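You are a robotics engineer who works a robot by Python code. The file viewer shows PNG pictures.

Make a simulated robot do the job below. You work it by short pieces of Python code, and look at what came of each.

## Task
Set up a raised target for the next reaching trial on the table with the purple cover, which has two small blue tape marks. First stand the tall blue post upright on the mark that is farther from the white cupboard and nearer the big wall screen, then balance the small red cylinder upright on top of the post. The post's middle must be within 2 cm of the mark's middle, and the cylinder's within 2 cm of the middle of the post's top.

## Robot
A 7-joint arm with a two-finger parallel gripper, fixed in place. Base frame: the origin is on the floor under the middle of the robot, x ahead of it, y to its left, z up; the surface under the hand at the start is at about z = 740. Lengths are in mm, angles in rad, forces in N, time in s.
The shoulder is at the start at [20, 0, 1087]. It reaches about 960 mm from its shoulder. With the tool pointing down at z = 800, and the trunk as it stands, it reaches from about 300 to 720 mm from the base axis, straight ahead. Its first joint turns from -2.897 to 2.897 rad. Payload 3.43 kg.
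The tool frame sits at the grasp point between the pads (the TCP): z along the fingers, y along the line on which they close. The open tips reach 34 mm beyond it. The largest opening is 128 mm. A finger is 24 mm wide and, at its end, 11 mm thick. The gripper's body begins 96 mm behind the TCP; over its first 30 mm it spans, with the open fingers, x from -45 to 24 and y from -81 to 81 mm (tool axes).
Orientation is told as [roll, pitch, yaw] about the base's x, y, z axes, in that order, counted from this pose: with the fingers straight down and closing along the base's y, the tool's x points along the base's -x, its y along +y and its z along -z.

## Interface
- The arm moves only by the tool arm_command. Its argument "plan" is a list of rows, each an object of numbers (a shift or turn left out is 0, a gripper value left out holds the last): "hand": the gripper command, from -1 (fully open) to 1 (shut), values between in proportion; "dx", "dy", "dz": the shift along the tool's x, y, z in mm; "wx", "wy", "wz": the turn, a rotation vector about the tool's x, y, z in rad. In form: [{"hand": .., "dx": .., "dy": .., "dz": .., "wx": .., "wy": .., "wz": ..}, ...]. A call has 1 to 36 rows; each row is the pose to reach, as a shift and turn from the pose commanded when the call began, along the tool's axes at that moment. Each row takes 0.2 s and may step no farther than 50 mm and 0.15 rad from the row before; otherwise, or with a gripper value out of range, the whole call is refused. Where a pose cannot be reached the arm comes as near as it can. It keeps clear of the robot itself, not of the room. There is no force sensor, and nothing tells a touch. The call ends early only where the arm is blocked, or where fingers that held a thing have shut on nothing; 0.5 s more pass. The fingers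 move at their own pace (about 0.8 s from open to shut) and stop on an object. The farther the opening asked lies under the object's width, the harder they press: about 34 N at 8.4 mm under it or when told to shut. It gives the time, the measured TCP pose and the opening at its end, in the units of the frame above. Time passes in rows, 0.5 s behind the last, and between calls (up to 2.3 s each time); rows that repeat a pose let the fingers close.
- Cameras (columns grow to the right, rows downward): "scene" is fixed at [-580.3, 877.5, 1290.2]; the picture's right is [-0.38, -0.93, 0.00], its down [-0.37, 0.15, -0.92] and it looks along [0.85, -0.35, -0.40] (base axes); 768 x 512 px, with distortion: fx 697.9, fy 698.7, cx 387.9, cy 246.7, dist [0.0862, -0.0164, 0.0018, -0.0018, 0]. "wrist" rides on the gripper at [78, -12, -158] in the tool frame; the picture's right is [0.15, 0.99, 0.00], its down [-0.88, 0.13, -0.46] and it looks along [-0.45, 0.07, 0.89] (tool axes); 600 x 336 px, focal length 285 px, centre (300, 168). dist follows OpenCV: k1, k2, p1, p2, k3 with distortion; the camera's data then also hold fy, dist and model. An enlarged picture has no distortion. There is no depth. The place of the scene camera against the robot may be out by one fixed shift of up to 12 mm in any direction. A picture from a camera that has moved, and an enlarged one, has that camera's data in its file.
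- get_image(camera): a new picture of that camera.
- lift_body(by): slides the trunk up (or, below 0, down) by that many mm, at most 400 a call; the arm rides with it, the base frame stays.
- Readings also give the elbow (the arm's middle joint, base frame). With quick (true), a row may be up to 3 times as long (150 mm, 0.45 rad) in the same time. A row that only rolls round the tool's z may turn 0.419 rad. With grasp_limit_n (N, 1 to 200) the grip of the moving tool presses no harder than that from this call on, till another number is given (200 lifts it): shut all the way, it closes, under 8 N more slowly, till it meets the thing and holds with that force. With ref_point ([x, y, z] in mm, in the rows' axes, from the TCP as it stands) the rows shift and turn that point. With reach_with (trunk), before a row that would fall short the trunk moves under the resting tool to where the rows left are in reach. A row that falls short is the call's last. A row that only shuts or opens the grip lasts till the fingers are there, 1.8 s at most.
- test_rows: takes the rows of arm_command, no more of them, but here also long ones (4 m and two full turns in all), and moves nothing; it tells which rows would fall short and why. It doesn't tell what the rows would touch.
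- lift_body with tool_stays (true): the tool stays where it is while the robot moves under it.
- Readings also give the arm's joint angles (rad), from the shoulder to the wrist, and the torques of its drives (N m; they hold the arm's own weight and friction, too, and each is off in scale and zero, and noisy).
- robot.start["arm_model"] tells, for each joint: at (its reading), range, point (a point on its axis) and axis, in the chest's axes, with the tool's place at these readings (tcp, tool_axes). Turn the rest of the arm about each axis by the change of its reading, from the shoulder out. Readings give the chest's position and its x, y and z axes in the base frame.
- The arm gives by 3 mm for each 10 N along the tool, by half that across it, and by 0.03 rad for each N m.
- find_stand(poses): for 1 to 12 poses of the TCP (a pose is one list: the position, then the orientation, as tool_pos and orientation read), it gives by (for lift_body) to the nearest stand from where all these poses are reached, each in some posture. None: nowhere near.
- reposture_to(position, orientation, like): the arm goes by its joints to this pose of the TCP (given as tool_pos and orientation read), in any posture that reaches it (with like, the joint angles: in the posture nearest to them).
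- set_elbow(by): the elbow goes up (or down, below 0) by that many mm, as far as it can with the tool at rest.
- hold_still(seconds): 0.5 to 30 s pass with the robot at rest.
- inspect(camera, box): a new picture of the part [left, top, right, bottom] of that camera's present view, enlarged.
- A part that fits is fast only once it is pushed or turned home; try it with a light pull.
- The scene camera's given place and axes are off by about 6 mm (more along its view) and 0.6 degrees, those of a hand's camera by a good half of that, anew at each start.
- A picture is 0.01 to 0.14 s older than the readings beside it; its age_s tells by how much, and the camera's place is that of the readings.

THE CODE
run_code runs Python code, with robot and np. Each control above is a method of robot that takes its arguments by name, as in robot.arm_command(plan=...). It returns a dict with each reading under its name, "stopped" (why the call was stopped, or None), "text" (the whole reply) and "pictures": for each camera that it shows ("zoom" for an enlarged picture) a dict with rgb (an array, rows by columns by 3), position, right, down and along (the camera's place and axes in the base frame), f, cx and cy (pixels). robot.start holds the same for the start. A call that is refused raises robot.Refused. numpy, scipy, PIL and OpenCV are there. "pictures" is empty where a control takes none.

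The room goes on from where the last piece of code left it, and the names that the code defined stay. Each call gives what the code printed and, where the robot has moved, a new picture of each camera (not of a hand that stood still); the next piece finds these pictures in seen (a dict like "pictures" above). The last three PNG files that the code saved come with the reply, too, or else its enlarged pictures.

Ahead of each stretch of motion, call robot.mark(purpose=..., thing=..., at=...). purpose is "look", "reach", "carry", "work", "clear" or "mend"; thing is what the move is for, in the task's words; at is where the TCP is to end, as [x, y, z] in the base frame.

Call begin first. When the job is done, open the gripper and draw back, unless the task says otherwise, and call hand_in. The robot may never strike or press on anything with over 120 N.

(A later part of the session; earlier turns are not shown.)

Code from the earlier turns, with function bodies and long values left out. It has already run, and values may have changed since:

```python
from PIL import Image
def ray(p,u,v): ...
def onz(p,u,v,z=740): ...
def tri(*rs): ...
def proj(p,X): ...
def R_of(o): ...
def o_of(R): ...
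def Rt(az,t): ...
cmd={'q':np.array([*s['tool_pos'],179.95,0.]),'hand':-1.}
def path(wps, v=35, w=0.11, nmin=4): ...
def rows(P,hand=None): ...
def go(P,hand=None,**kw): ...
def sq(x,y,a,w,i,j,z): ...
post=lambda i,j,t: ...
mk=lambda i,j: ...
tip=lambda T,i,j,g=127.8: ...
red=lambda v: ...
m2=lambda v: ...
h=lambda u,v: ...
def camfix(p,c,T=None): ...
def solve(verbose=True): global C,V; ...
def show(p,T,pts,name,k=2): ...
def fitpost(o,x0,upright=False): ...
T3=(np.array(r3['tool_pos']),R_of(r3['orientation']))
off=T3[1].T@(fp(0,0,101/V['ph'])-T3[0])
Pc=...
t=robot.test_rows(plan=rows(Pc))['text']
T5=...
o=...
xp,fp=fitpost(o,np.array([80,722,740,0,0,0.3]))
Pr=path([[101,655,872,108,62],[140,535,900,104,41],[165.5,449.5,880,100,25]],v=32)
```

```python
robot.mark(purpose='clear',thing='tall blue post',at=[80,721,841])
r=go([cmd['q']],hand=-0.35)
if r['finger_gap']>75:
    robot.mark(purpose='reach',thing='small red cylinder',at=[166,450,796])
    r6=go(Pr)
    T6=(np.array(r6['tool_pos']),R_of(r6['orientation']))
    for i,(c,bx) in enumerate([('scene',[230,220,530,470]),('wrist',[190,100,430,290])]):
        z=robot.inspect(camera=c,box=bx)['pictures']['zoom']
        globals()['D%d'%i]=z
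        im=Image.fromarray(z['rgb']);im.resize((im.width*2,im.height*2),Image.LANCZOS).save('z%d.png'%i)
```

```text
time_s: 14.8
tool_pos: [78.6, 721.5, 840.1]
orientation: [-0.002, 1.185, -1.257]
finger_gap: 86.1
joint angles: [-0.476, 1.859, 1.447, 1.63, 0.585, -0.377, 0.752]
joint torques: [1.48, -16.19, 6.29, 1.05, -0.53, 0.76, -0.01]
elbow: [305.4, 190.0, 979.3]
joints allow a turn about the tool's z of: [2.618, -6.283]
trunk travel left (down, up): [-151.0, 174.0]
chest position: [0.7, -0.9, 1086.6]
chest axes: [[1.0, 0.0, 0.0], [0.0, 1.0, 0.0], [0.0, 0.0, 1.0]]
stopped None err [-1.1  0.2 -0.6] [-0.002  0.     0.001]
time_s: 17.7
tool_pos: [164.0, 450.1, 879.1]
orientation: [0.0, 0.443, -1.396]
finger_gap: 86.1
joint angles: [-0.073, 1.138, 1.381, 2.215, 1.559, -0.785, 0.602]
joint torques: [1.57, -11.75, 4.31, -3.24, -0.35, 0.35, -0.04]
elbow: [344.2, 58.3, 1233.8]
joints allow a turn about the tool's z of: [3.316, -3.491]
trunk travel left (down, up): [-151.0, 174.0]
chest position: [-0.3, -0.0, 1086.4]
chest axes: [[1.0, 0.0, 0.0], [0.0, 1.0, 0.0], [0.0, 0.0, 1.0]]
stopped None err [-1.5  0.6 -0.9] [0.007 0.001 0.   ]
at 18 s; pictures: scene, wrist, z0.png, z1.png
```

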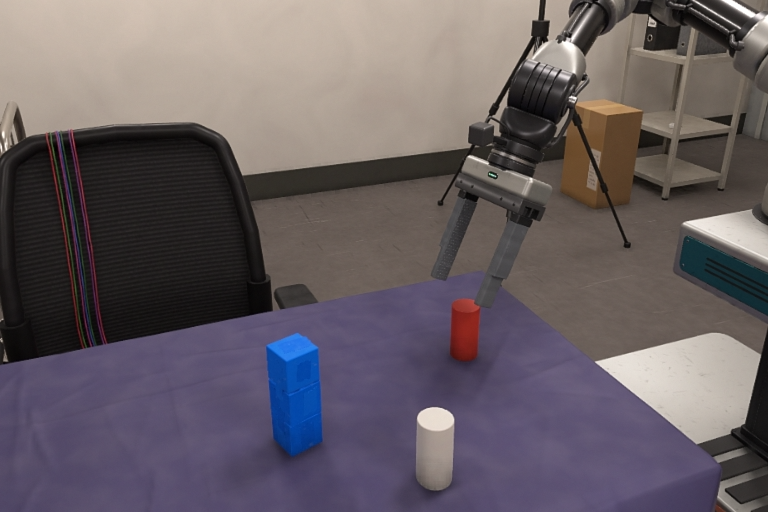

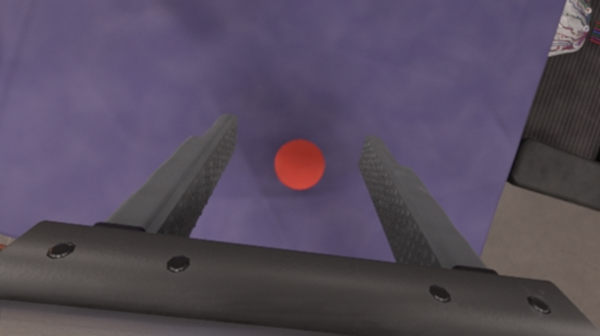

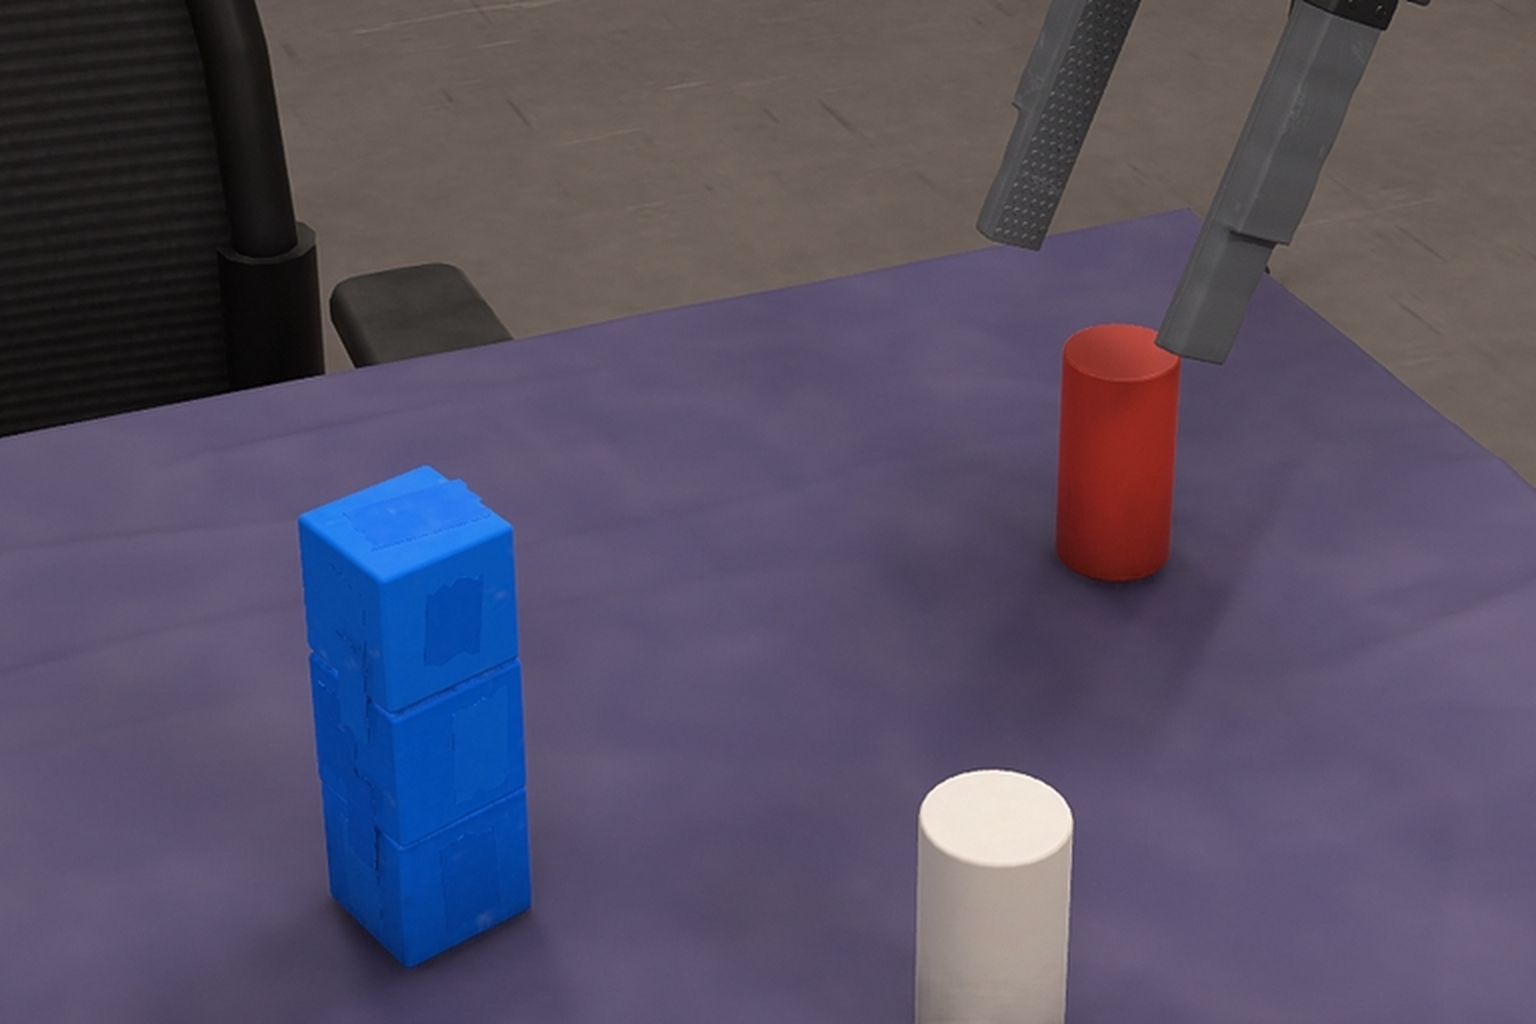

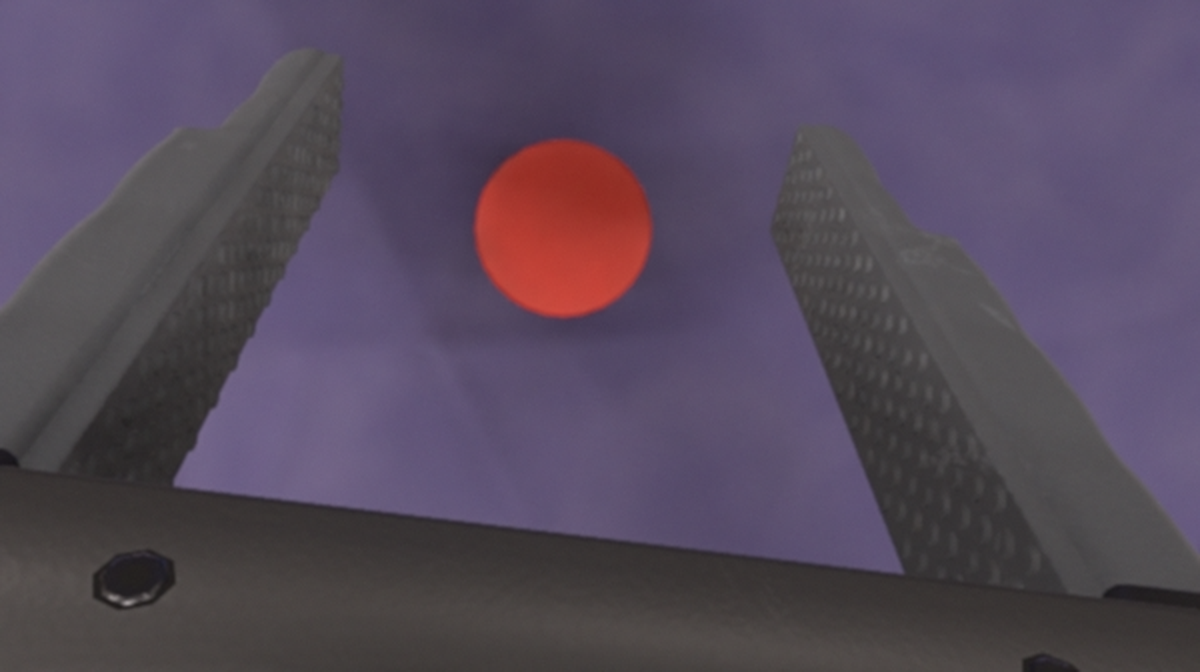

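```python
rc,e=tri(ray(camfix(D1,C,T6),*h(563.5,228)),ray(camfix(D0,C),*h(1122,352)));print(rc,e)
print('dia',np.linalg.norm(onz(camfix(D1,C,T6),*h(474,228),rc[2])-onz(camfix(D1,C,T6),*h(653,228),rc[2])))
o=[(D0,None,h(298,517),(1,1,1)),(D0,None,h(381,581),(-1,1,1)),(D0,None,h(513,526),(-1,-1,1)),(D0,None,h(427,464),(1,-1,1)),
(D0,None,h(330,892),(1,1,0)),(D0,None,h(409,968),(-1,1,0)),(D0,None,h(532,905),(-1,-1,0))]
xp,fp=fitpost(o,np.array([80,722,740,0,0,0.3]),upright=True)
if np.linalg.norm(rc[:2]-[165,450])<6:
    Pd=path([[rc[0]+0.7,rc[1]-0.5,794,100,25]],v=22)
    robot.mark(purpose='reach',thing='small red cylinder',at=[float(rc[0]),float(rc[1]),794])
    r7=go(Pd,hand=np.linspace(-0.35,-0.12,len(Pd)))
    T7=(np.array(r7['tool_pos']),R_of(r7['orientation']))
    for i,(c,bx) in enumerate([('scene',[390,260,550,390]),('wrist',[190,80,430,270])]):
        z=robot.inspect(camera=c,box=bx)['pictures']['zoom']
        globals()['E%d'%i]=z
        im=Image.fromarray(z['rgb']);im.resize((im.width*2,im.height*2),Image.LANCZOS).save('z%d.png'%i)
```

```text
[167.336 448.702 819.411] [np.float64(0.6309420427295354), np.float64(0.6309420427295799)]
dia 39.865691457834025
base [ 80.372 720.756 739.931] deg [ 0.     0.    17.351] top [ 80.372 720.756 868.556] res [-0.  -0.3  0.1  0.1  0.  -0.   0.2  0.2 -0.1  0.3 -0.1 -0.1 -0.1 -0.2]
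time_s: 19.5
tool_pos: [168.1, 448.9, 793.1]
orientation: [-0.003, 0.439, -1.395]
finger_gap: 71.2
joint angles: [-0.143, 1.271, 1.19, 2.192, 1.288, -0.731, 0.723]
joint torques: [1.25, -12.6, 4.61, -2.32, -0.6, 0.22, -0.05]
elbow: [360.7, 81.3, 1181.0]
joints allow a turn about the tool's z of: [2.618, -6.283]
trunk travel left (down, up): [-151.0, 174.0]
chest position: [-0.3, -0.0, 1085.9]
chest axes: [[1.0, 0.0, 0.0], [0.0, 1.0, 0.0], [0.0, 0.0, 1.0]]
stopped None err [ 0.064  0.698 -0.9  ] [0.002 0.003 0.003]
at 20 s; pictures: scene, wrist, z0.png, z1.png
```

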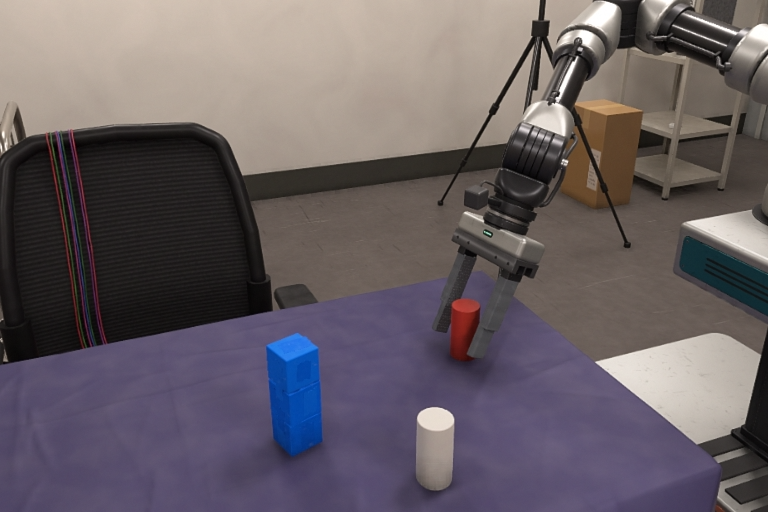

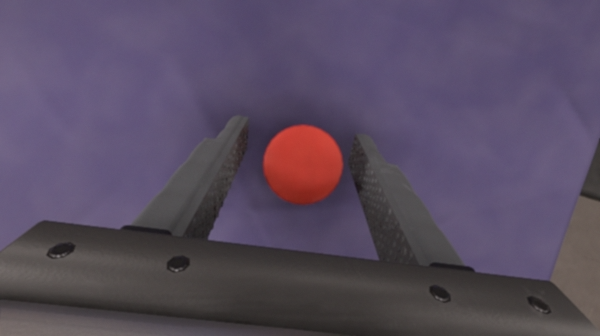

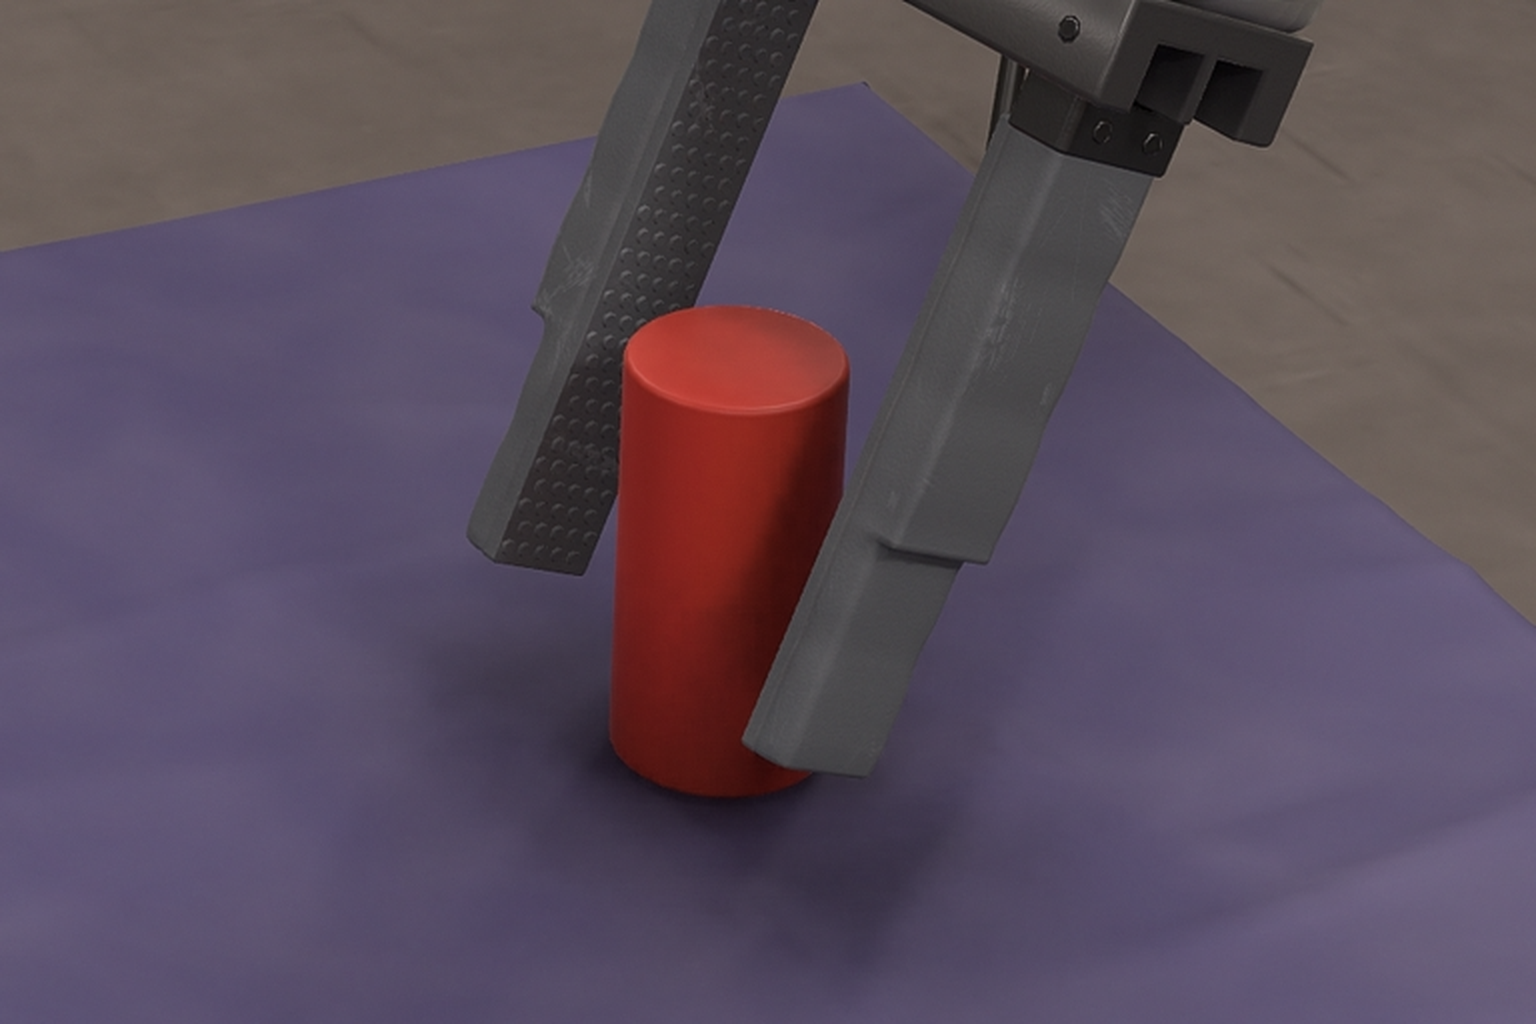

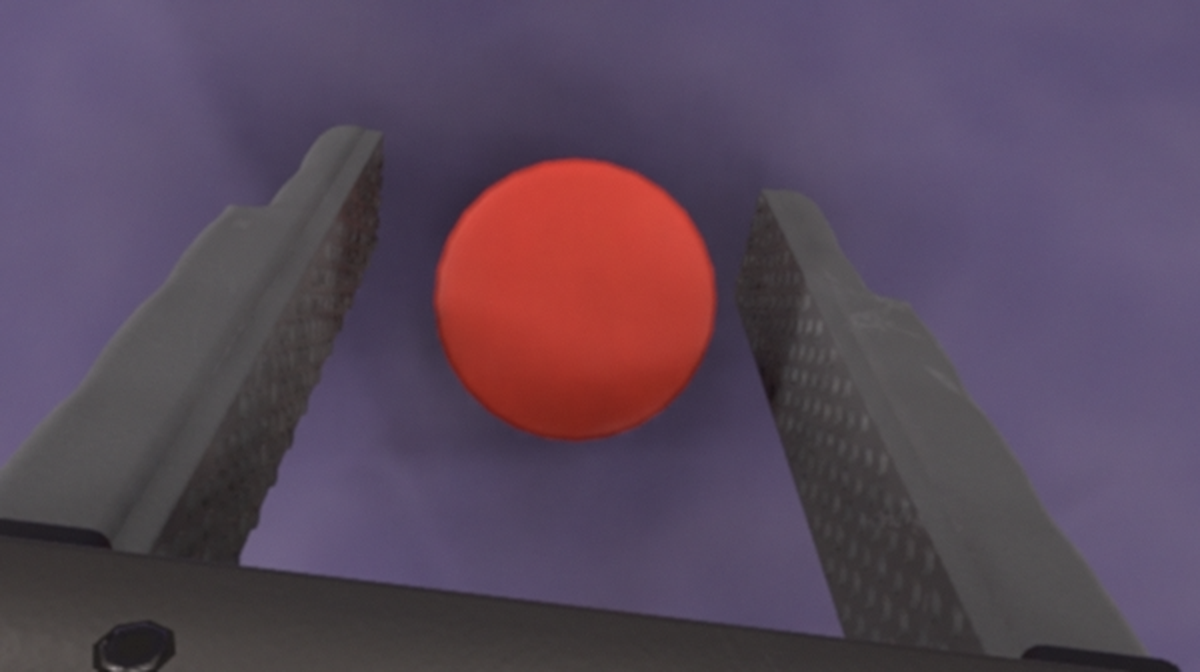

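```python
robot.mark(purpose='reach',thing='small red cylinder',at=[167.5,448.7,794])
r8=go([cmd['q']],hand=1,grasp_limit_n=20)
if 35<r8['finger_gap']<44:
    Pk=path([[166,455,840,100,25],[138,542,930,100,25],[98,665,958,100,25],[80.5,720.3,943,100,25]],v=32)
    print(Pk)
    t=robot.test_rows(plan=rows(Pk))['text'];print(t)
    if 'every row' in t:
        robot.mark(purpose='carry',thing='small red cylinder',at=[80.4,720.8,922.5])
        r9=go(Pk)
        T9=(np.array(r9['tool_pos']),R_of(r9['orientation']))
        for i,(c,bx) in enumerate([('scene',[200,240,400,380]),('wrist',[190,80,430,270])]):
            z=robot.inspect(camera=c,box=bx)['pictures']['zoom']
            globals()['G%d'%i]=z
            im=Image.fromarray(z['rgb']);im.resize((im.width*2,im.height*2),Image.LANCZOS).save('z%d.png'%i)
```

```text
time_s: 21.2
tool_pos: [168.1, 448.8, 792.7]
orientation: [-0.003, 0.439, -1.395]
finger_gap: 39.0
joint angles: [-0.143, 1.271, 1.189, 2.192, 1.286, -0.731, 0.723]
joint torques: [1.61, -12.57, 5.09, -2.12, -0.52, 0.35, 0.06]
elbow: [361.1, 80.8, 1182.1]
joints allow a turn about the tool's z of: [2.618, -6.283]
trunk travel left (down, up): [-151.0, 174.0]
chest position: [-0.3, -0.0, 1085.9]
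chest axes: [[1.0, 0.0, 0.0], [0.0, 1.0, 0.0], [0.0, 0.0, 1.0]]
stopped None err [ 0.064  0.598 -1.3  ] [0.002 0.003 0.003]
[[167.97  448.444 801.432 100.     25.   ]
 [167.124 451.278 823.53  100.     25.   ]
 [164.671 459.284 851.995 100.     25.   ]
 [159.743 474.726 876.85  100.     25.   ]
 [153.373 494.483 898.116 100.     25.   ]
 [146.089 516.999 916.101 100.     25.   ]
 [138.007 541.977 929.99  100.     25.   ]
 [129.343 568.624 939.965 100.     25.   ]
 [120.452 595.83  948.055 100.     25.   ]
 [111.415 623.515 954.09  100.     25.   ]
 [102.304 651.61  957.543 100.     25.   ]
 [ 93.262 679.854 956.587 100.     25.   ]
 [ 86.051 702.643 950.117 100.     25.   ]
 [ 81.876 715.915 944.86  100.     25.   ]
 [ 80.5   720.3   943.    100.     25.   ]]
every row is in reach
time_s: 24.7
tool_pos: [83.0, 722.7, 943.2]
orientation: [-0.003, 0.438, -1.395]
finger_gap: 39.0
joint angles: [-0.864, 1.264, 1.347, 1.194, 1.815, -1.063, 0.3]
joint torques: [0.53, -19.31, 5.17, -4.25, -0.47, 0.61, 0.02]
elbow: [218.5, 281.3, 1187.1]
joints allow a turn about the tool's z of: [2.793, -3.316]
trunk travel left (down, up): [-151.0, 174.0]
chest position: [-0.9, -0.2, 1085.6]
chest axes: [[1.0, 0.0, 0.0], [0.0, 1.0, -0.0001], [0.0, 0.0001, 1.0]]
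stopped None err [2.5 2.4 0.2] [0.001 0.003 0.003]
at 25 s; pictures: scene, wrist, z0.png, z1.png
```

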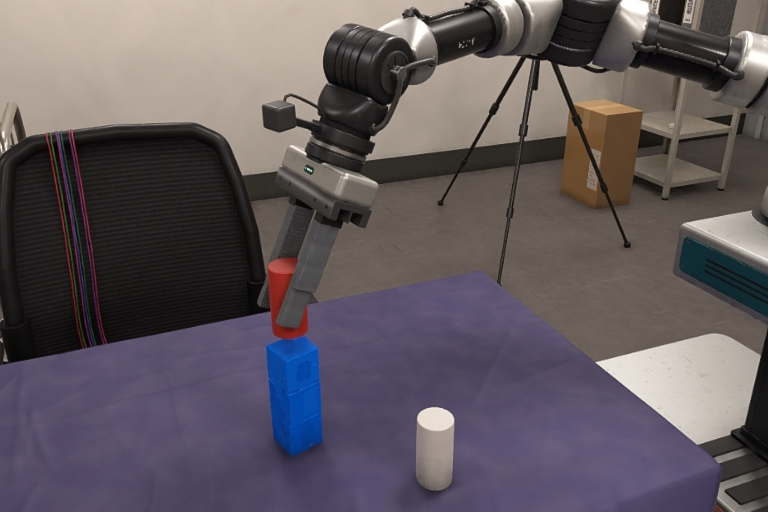

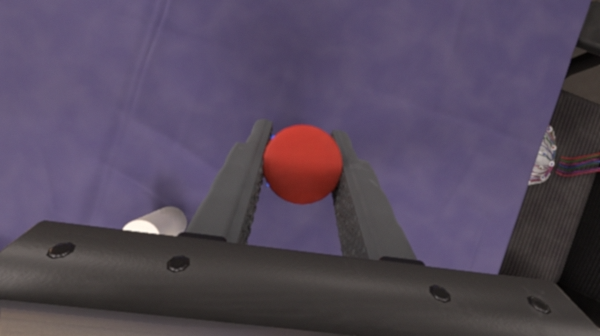

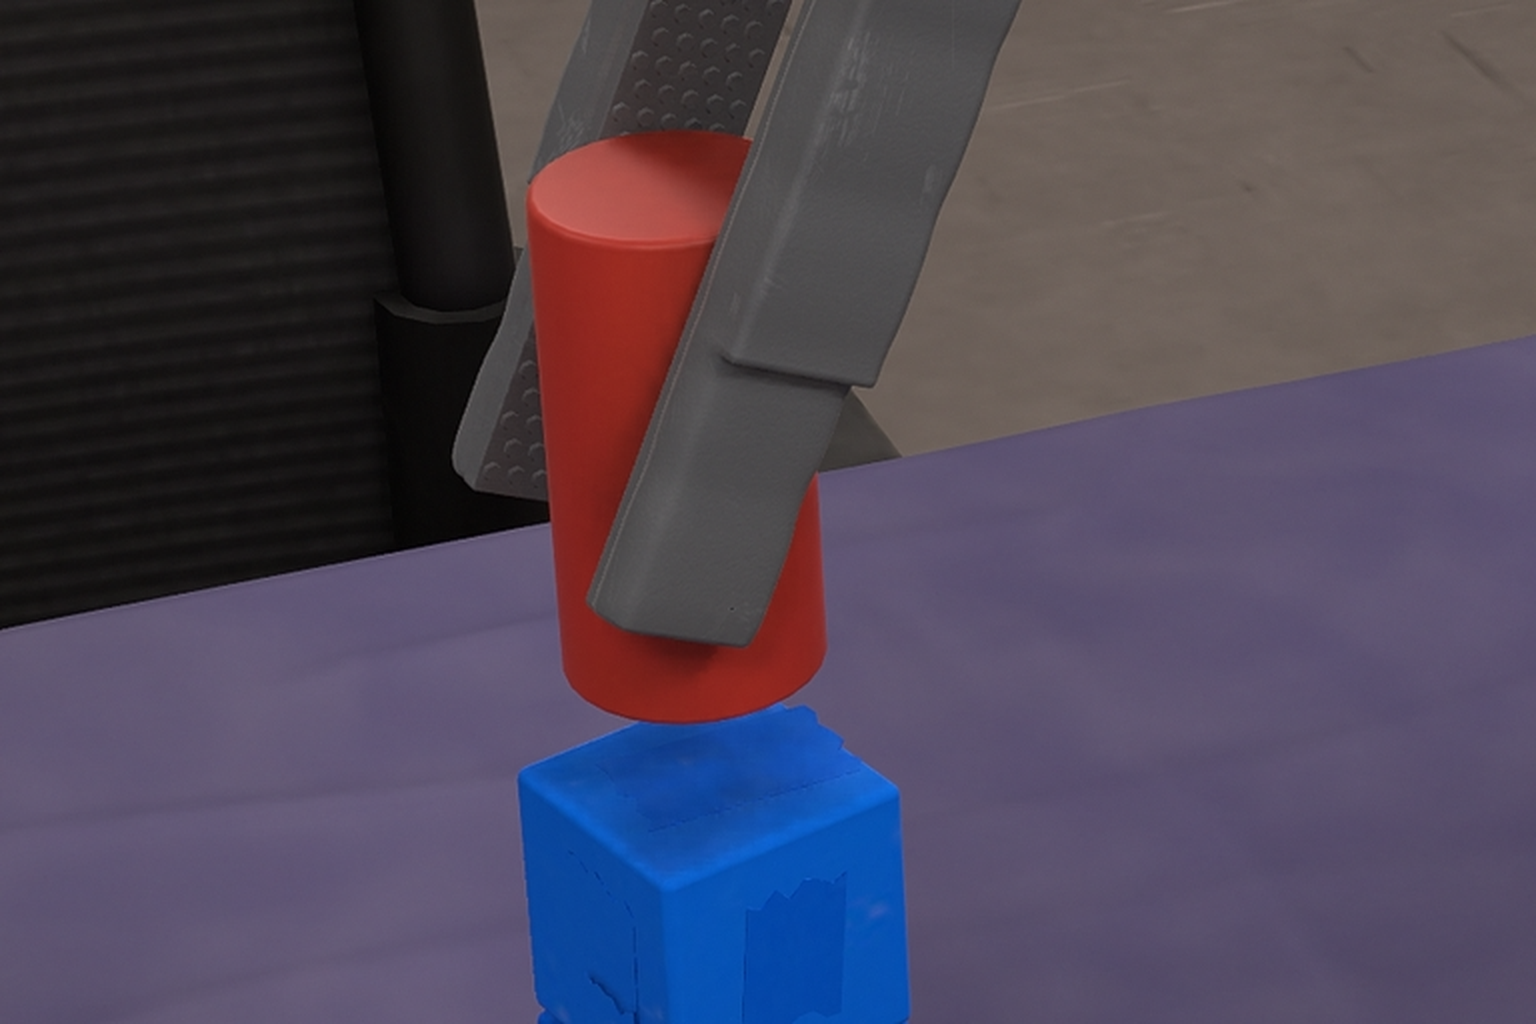

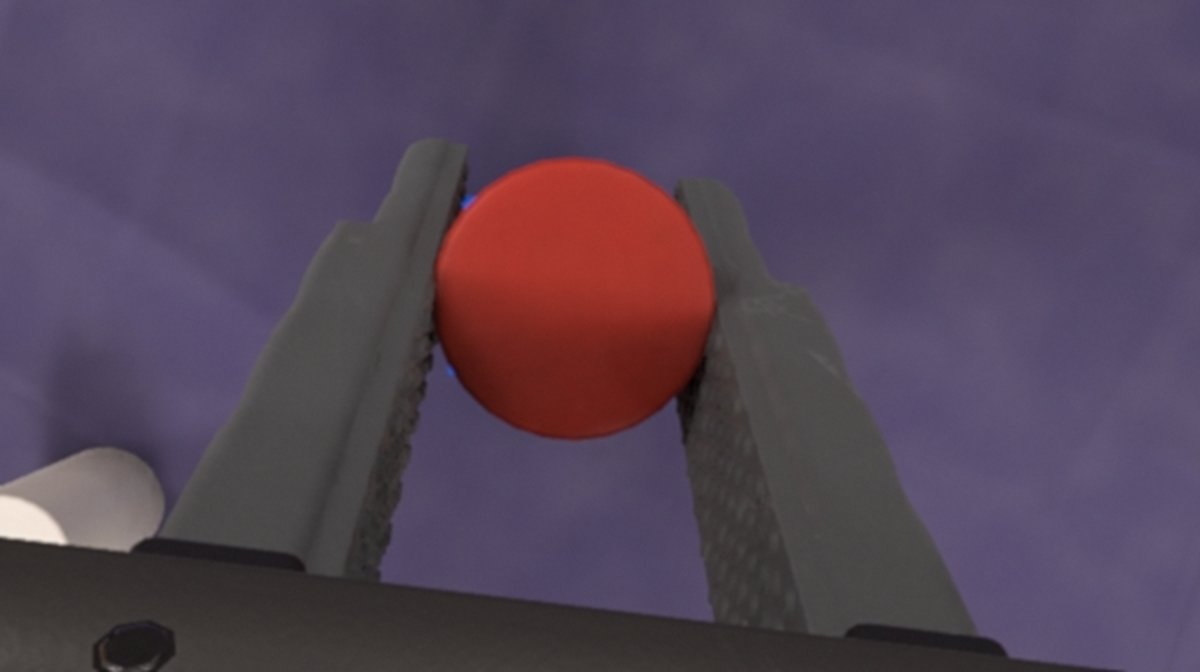

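```python
g0=camfix(G0,C);g1=camfix(G1,C,T9)
ct,e=tri(ray(g1,*h(575,298)),ray(g0,*h(666,188)));print('cyl top',ct,e)
o=[(G0,None,h(517,773),(1,1,1)),(G0,None,h(666,888),(-1,1,1)),(G0,None,h(899,787),(-1,-1,1)),(G1,T9,h(464,196),(-1,1,1)),(G1,T9,h(446,376),(-1,-1,1))]
xq,fq=fitpost(o,np.array([80,722,740,0,0,0.3]),upright=True)
a=np.linspace(0,2*np.pi,24,endpoint=False)
ring=lambda c,z:[np.array([c[0]+19.9*np.cos(t),c[1]+19.9*np.sin(t),z]) for t in a]
show(G0,None,ring(ct,ct[2])+ring(ct,ct[2]-79.4)+[fp(i,j,1) for i in(-1,1) for j in(-1,1)],'z0.png')
```

```text
cyl top [ 80.786 720.41  969.25 ] [np.float64(0.6647860660338047), np.float64(0.6647860660338661)]
base [ 80.867 719.939 739.32 ] deg [ 0.29   0.    15.766] top [ 80.867 719.939 867.944] res [ 1.1 -0.7 -0.1 -0.2  0.7  0.7 -1.1 -0.5  1.9 -0.9]
at 25 s; pictures: z0.png
```

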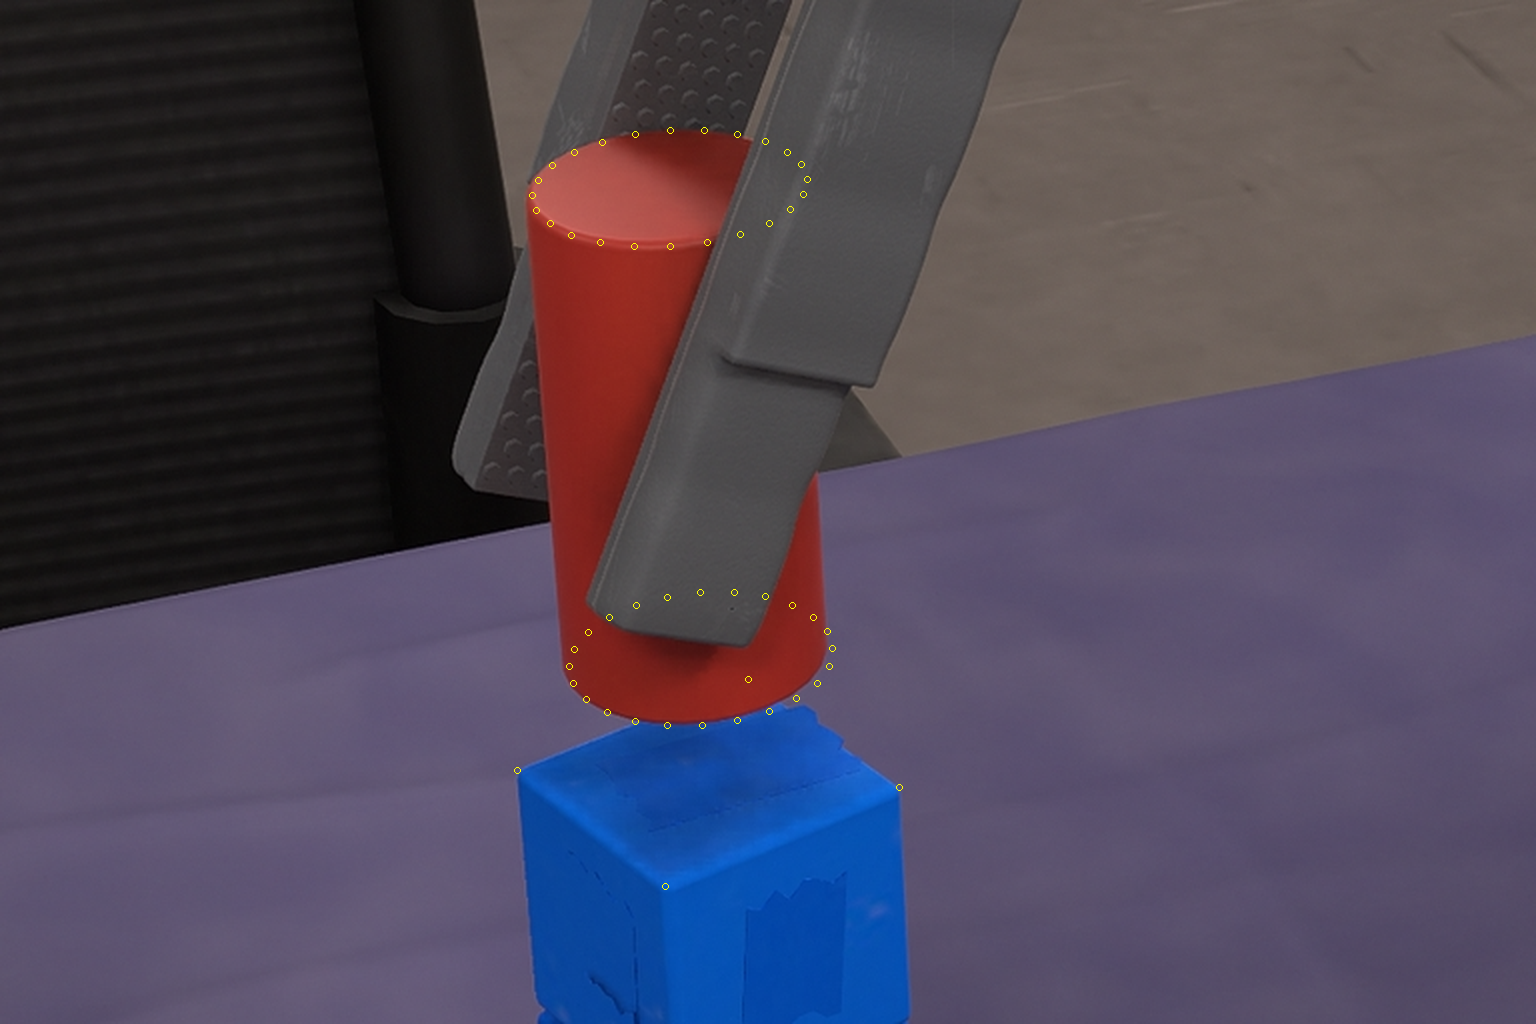

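```python
Pl=np.array([[80.1,719.9,z,100,25] for z in (939,932.5,927,923.8,922.2,921.3)])
robot.mark(purpose='carry',thing='small red cylinder',at=[80.4,720.8,921.5])
r10=go(Pl)
T10=(np.array(r10['tool_pos']),R_of(r10['orientation']))
H0=robot.inspect(camera='scene',box=[220,255,370,375])['pictures']['zoom']
pt=fp(0,0,1)
show(H0,None,ring(pt,pt[2])+ring(pt,pt[2]+79.4)+[fp(i,j,1) for i in(-1,1) for j in(-1,1)],'z0.png')
```

```text
time_s: 26.0
tool_pos: [80.7, 720.8, 923.2]
orientation: [0.002, 0.445, -1.396]
finger_gap: 39.0
joint angles: [-0.86, 1.283, 1.325, 1.216, 1.791, -1.026, 0.321]
joint torques: [1.42, -16.28, 2.99, -2.71, 0.24, -0.16, 0.06]
elbow: [218.6, 284.8, 1178.3]
joints allow a turn about the tool's z of: [2.793, -3.316]
trunk travel left (down, up): [-151.0, 174.0]
chest position: [-0.9, -0.6, 1085.7]
chest axes: [[1.0, 0.0, 0.0], [0.0, 1.0, 0.0003], [0.0, -0.0003, 1.0]]
stopped None err [0.6 0.9 1.9] [ 0.009 -0.    -0.001]
at 26 s; pictures: scene, wrist, z0.png
```

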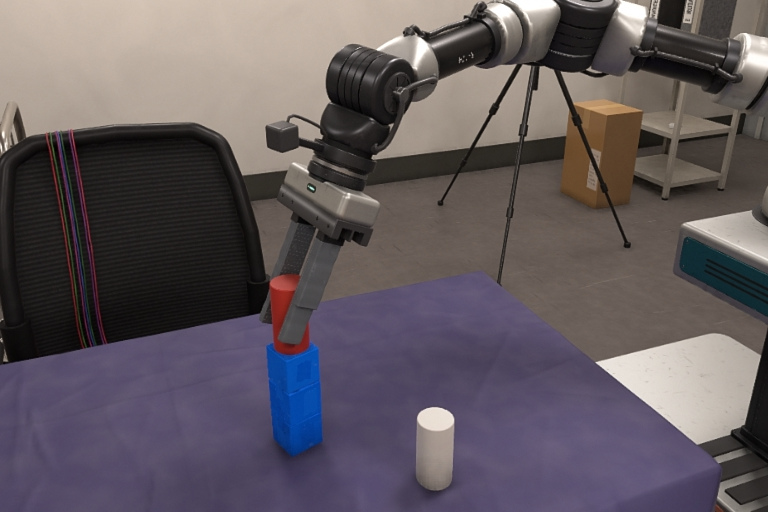

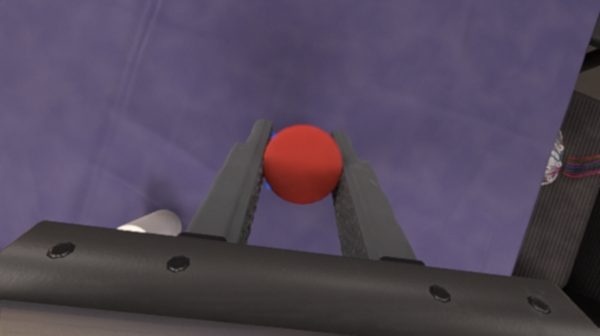

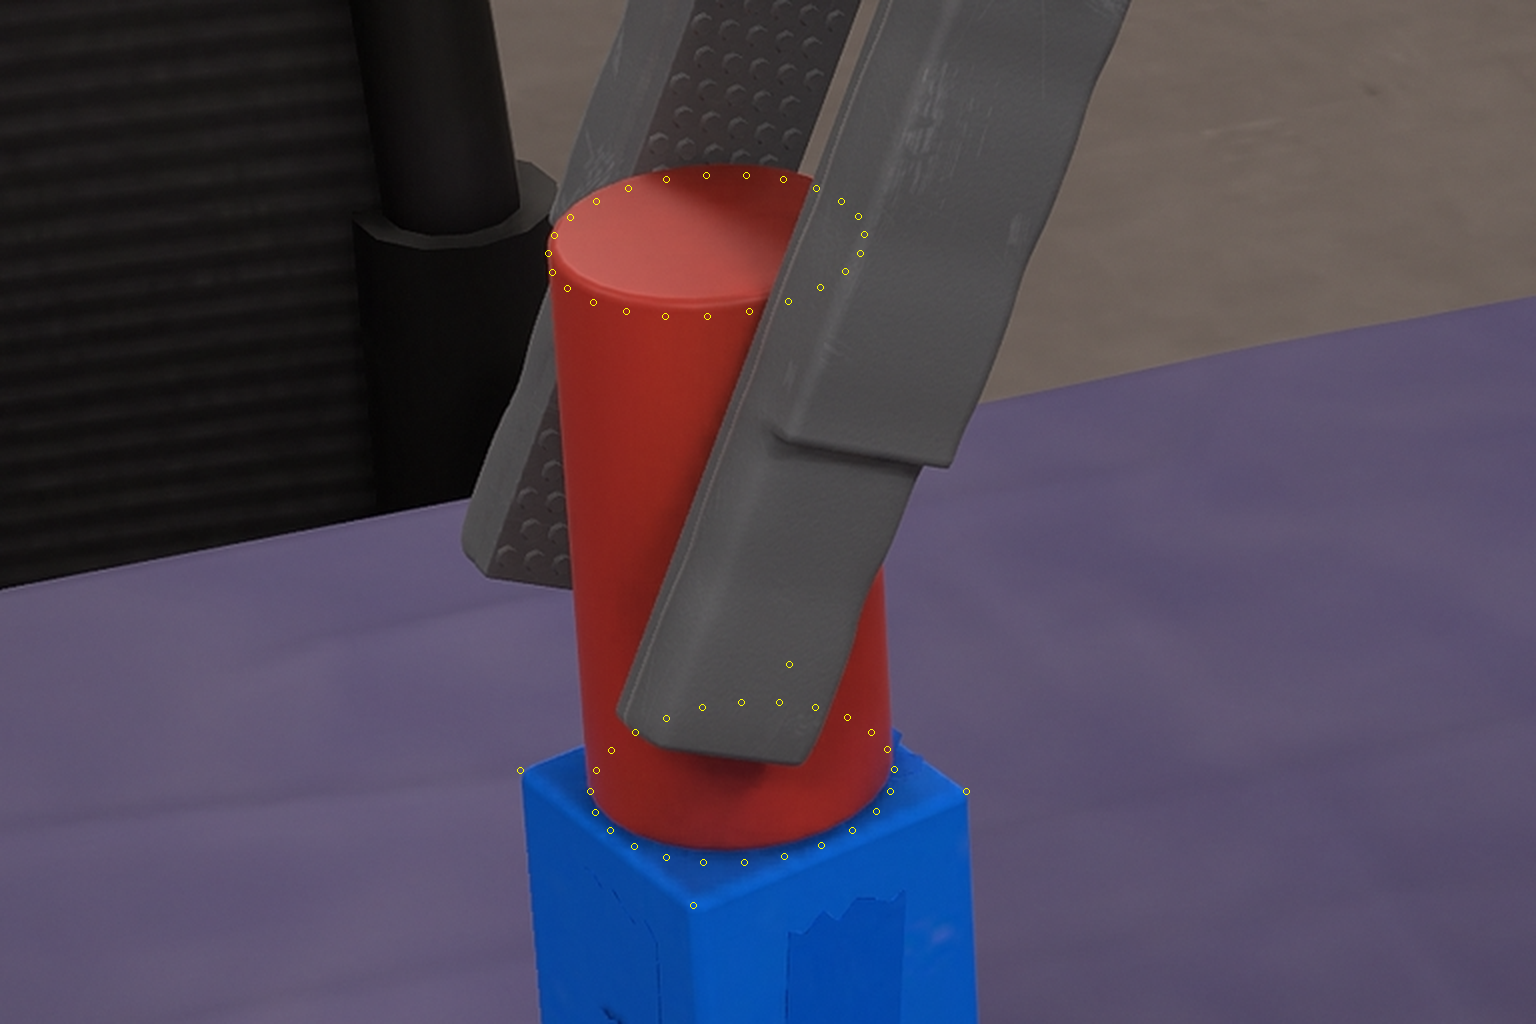

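```python
robot.mark(purpose='clear',thing='small red cylinder',at=[92,650,1075])
r=go([cmd['q']],hand=-0.3)
if r['finger_gap']>72:
    Pu=path([[84,698,995,100,25],[92,650,1075,100,25]],v=28)
    r11=go(Pu,hand=np.linspace(-0.4,-1,len(Pu)))
    T11=(np.array(r11['tool_pos']),R_of(r11['orientation']))
    J0=robot.inspect(camera='scene',box=[190,260,490,500])['pictures']['zoom']
    show(J0,None,ring(pt,pt[2])+ring(pt,pt[2]+79.4)+[fp(i,j,t) for i in(-1,1) for j in(-1,1) for t in (0,1)]+[mk(i,j)(V) for i in(-1,1) for j in(-1,1)],'z0.png')
    J1=robot.inspect(camera='wrist',box=[220,20,400,140])['pictures']['zoom']
    show(J1,T11,ring(pt,pt[2]+80)+[fp(i,j,1) for i in(-1,1) for j in(-1,1)],'z1.png')
```

```text
time_s: 26.8
tool_pos: [79.5, 721.0, 921.4]
orientation: [-0.004, 0.437, -1.397]
finger_gap: 83.3
joint angles: [-0.864, 1.288, 1.323, 1.21, 1.796, -1.03, 0.314]
joint torques: [1.38, -19.01, 4.67, -3.69, -0.46, 0.58, 0.04]
elbow: [219.1, 286.2, 1178.6]
joints allow a turn about the tool's z of: [2.793, -3.316]
trunk travel left (down, up): [-151.0, 174.0]
chest position: [-0.9, -0.3, 1085.6]
chest axes: [[1.0, 0.0, 0.0], [0.0, 1.0, 0.0], [0.0, 0.0, 1.0]]
stopped None err [-0.6  1.1  0.1] [0.    0.004 0.001]
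time_s: 29.0
tool_pos: [92.0, 651.0, 1073.7]
orientation: [-0.003, 0.437, -1.402]
finger_gap: 128.2
joint angles: [-0.672, 1.051, 1.524, 1.375, 1.957, -1.211, 0.328]
joint torques: [1.27, -16.61, 5.48, -5.35, -0.25, 0.26, -0.03]
elbow: [241.9, 222.1, 1265.3]
joints allow a turn about the tool's z of: [3.142, -3.316]
trunk travel left (down, up): [-151.0, 174.0]
chest position: [-0.9, -0.3, 1086.1]
chest axes: [[1.0, 0.0, 0.0], [0.0, 1.0, 0.0], [0.0, 0.0, 1.0]]
stopped None err [ 0.   1.  -1.3] [ 0.     0.003 -0.004]
at 29 s; pictures: scene, wrist, z0.png, z1.png
```

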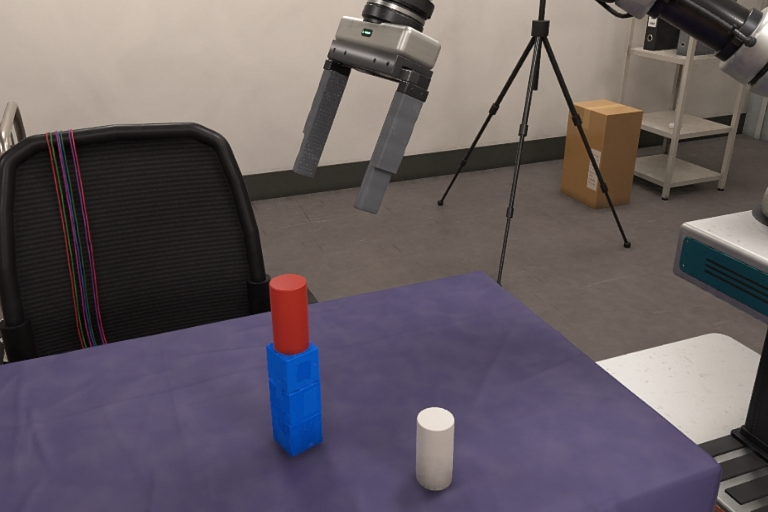

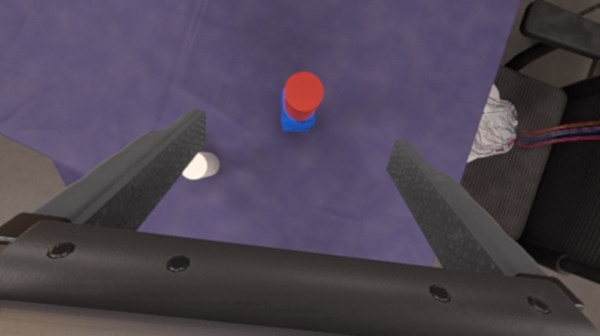

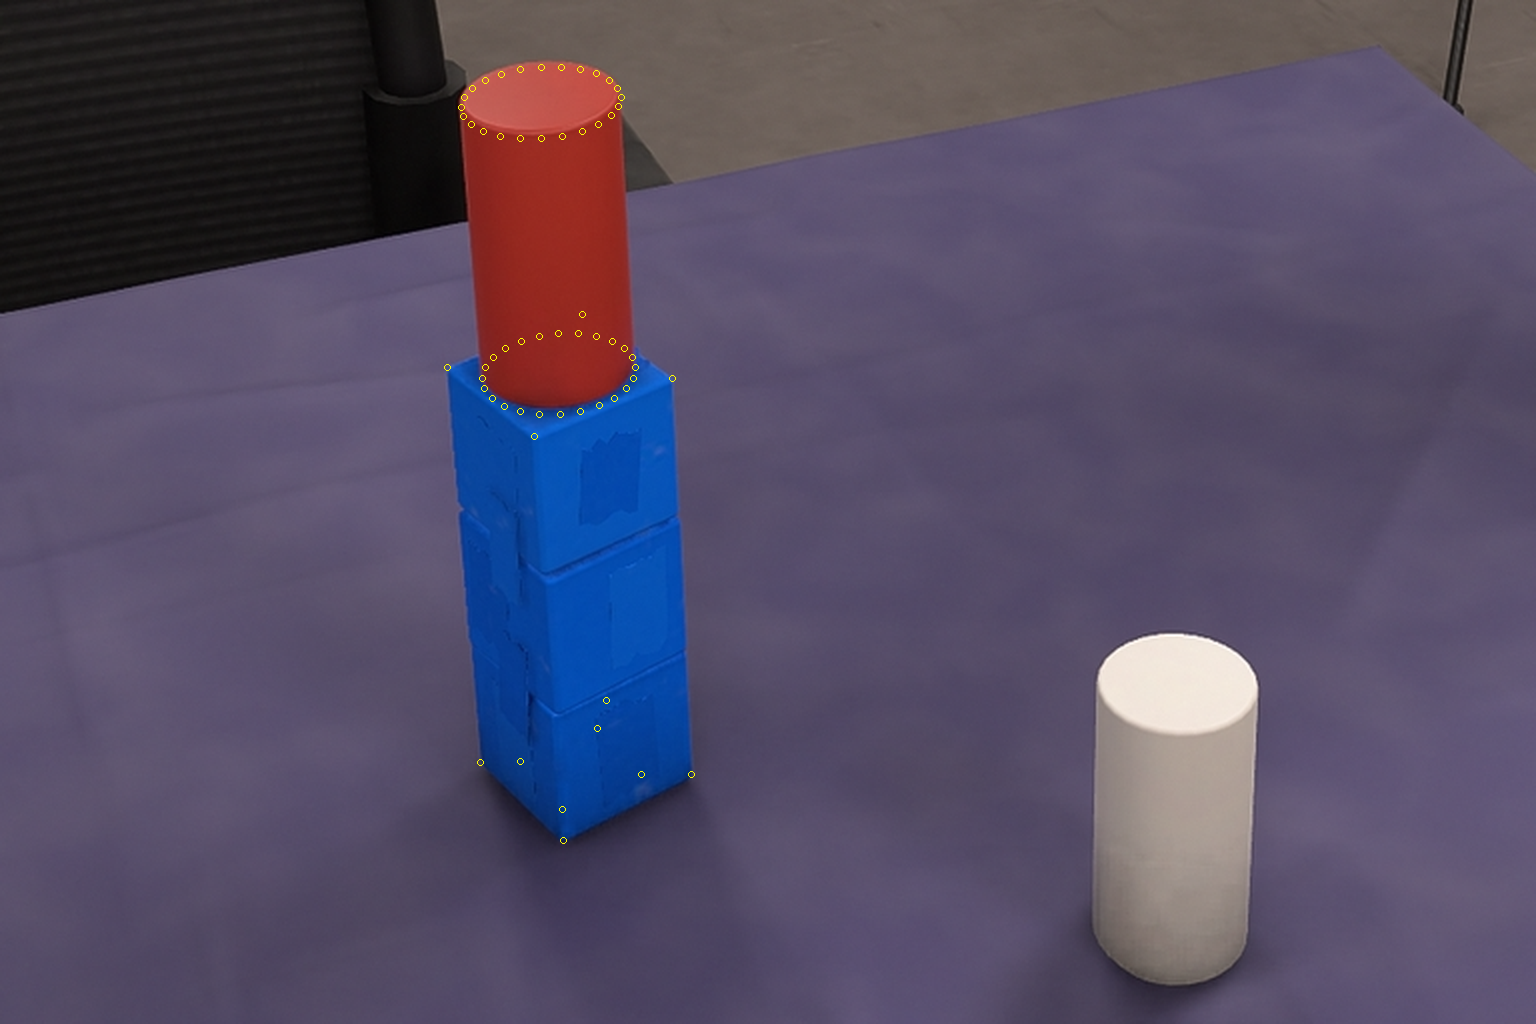

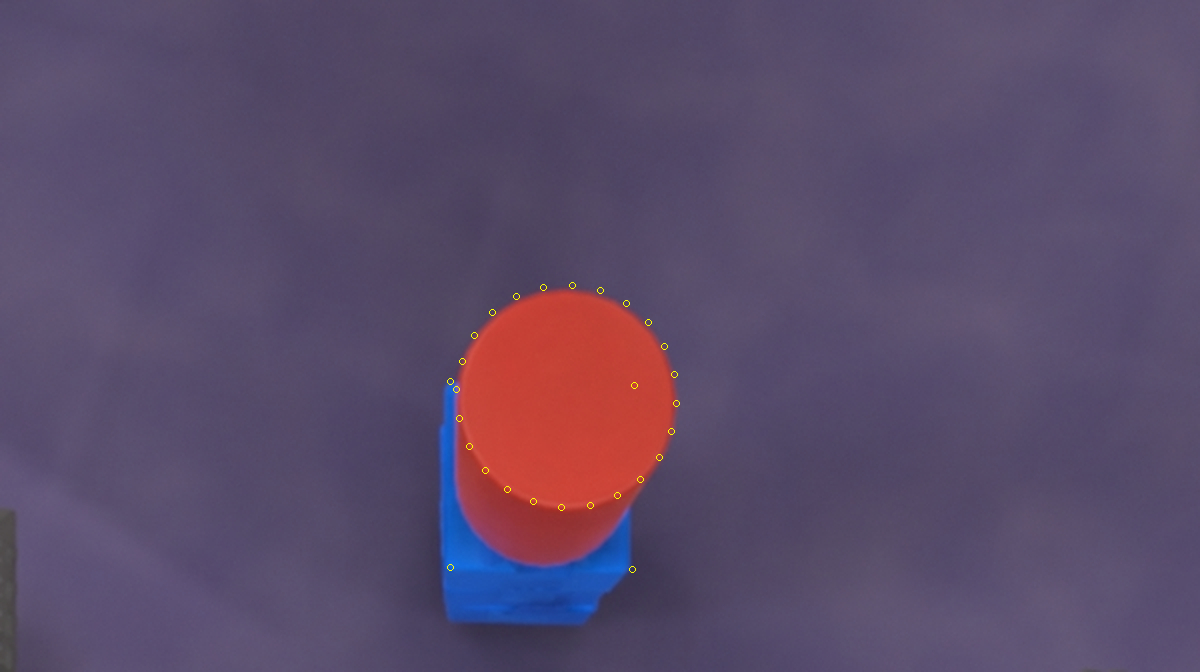

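Request:
hand_in()

```text
Handed in.
```

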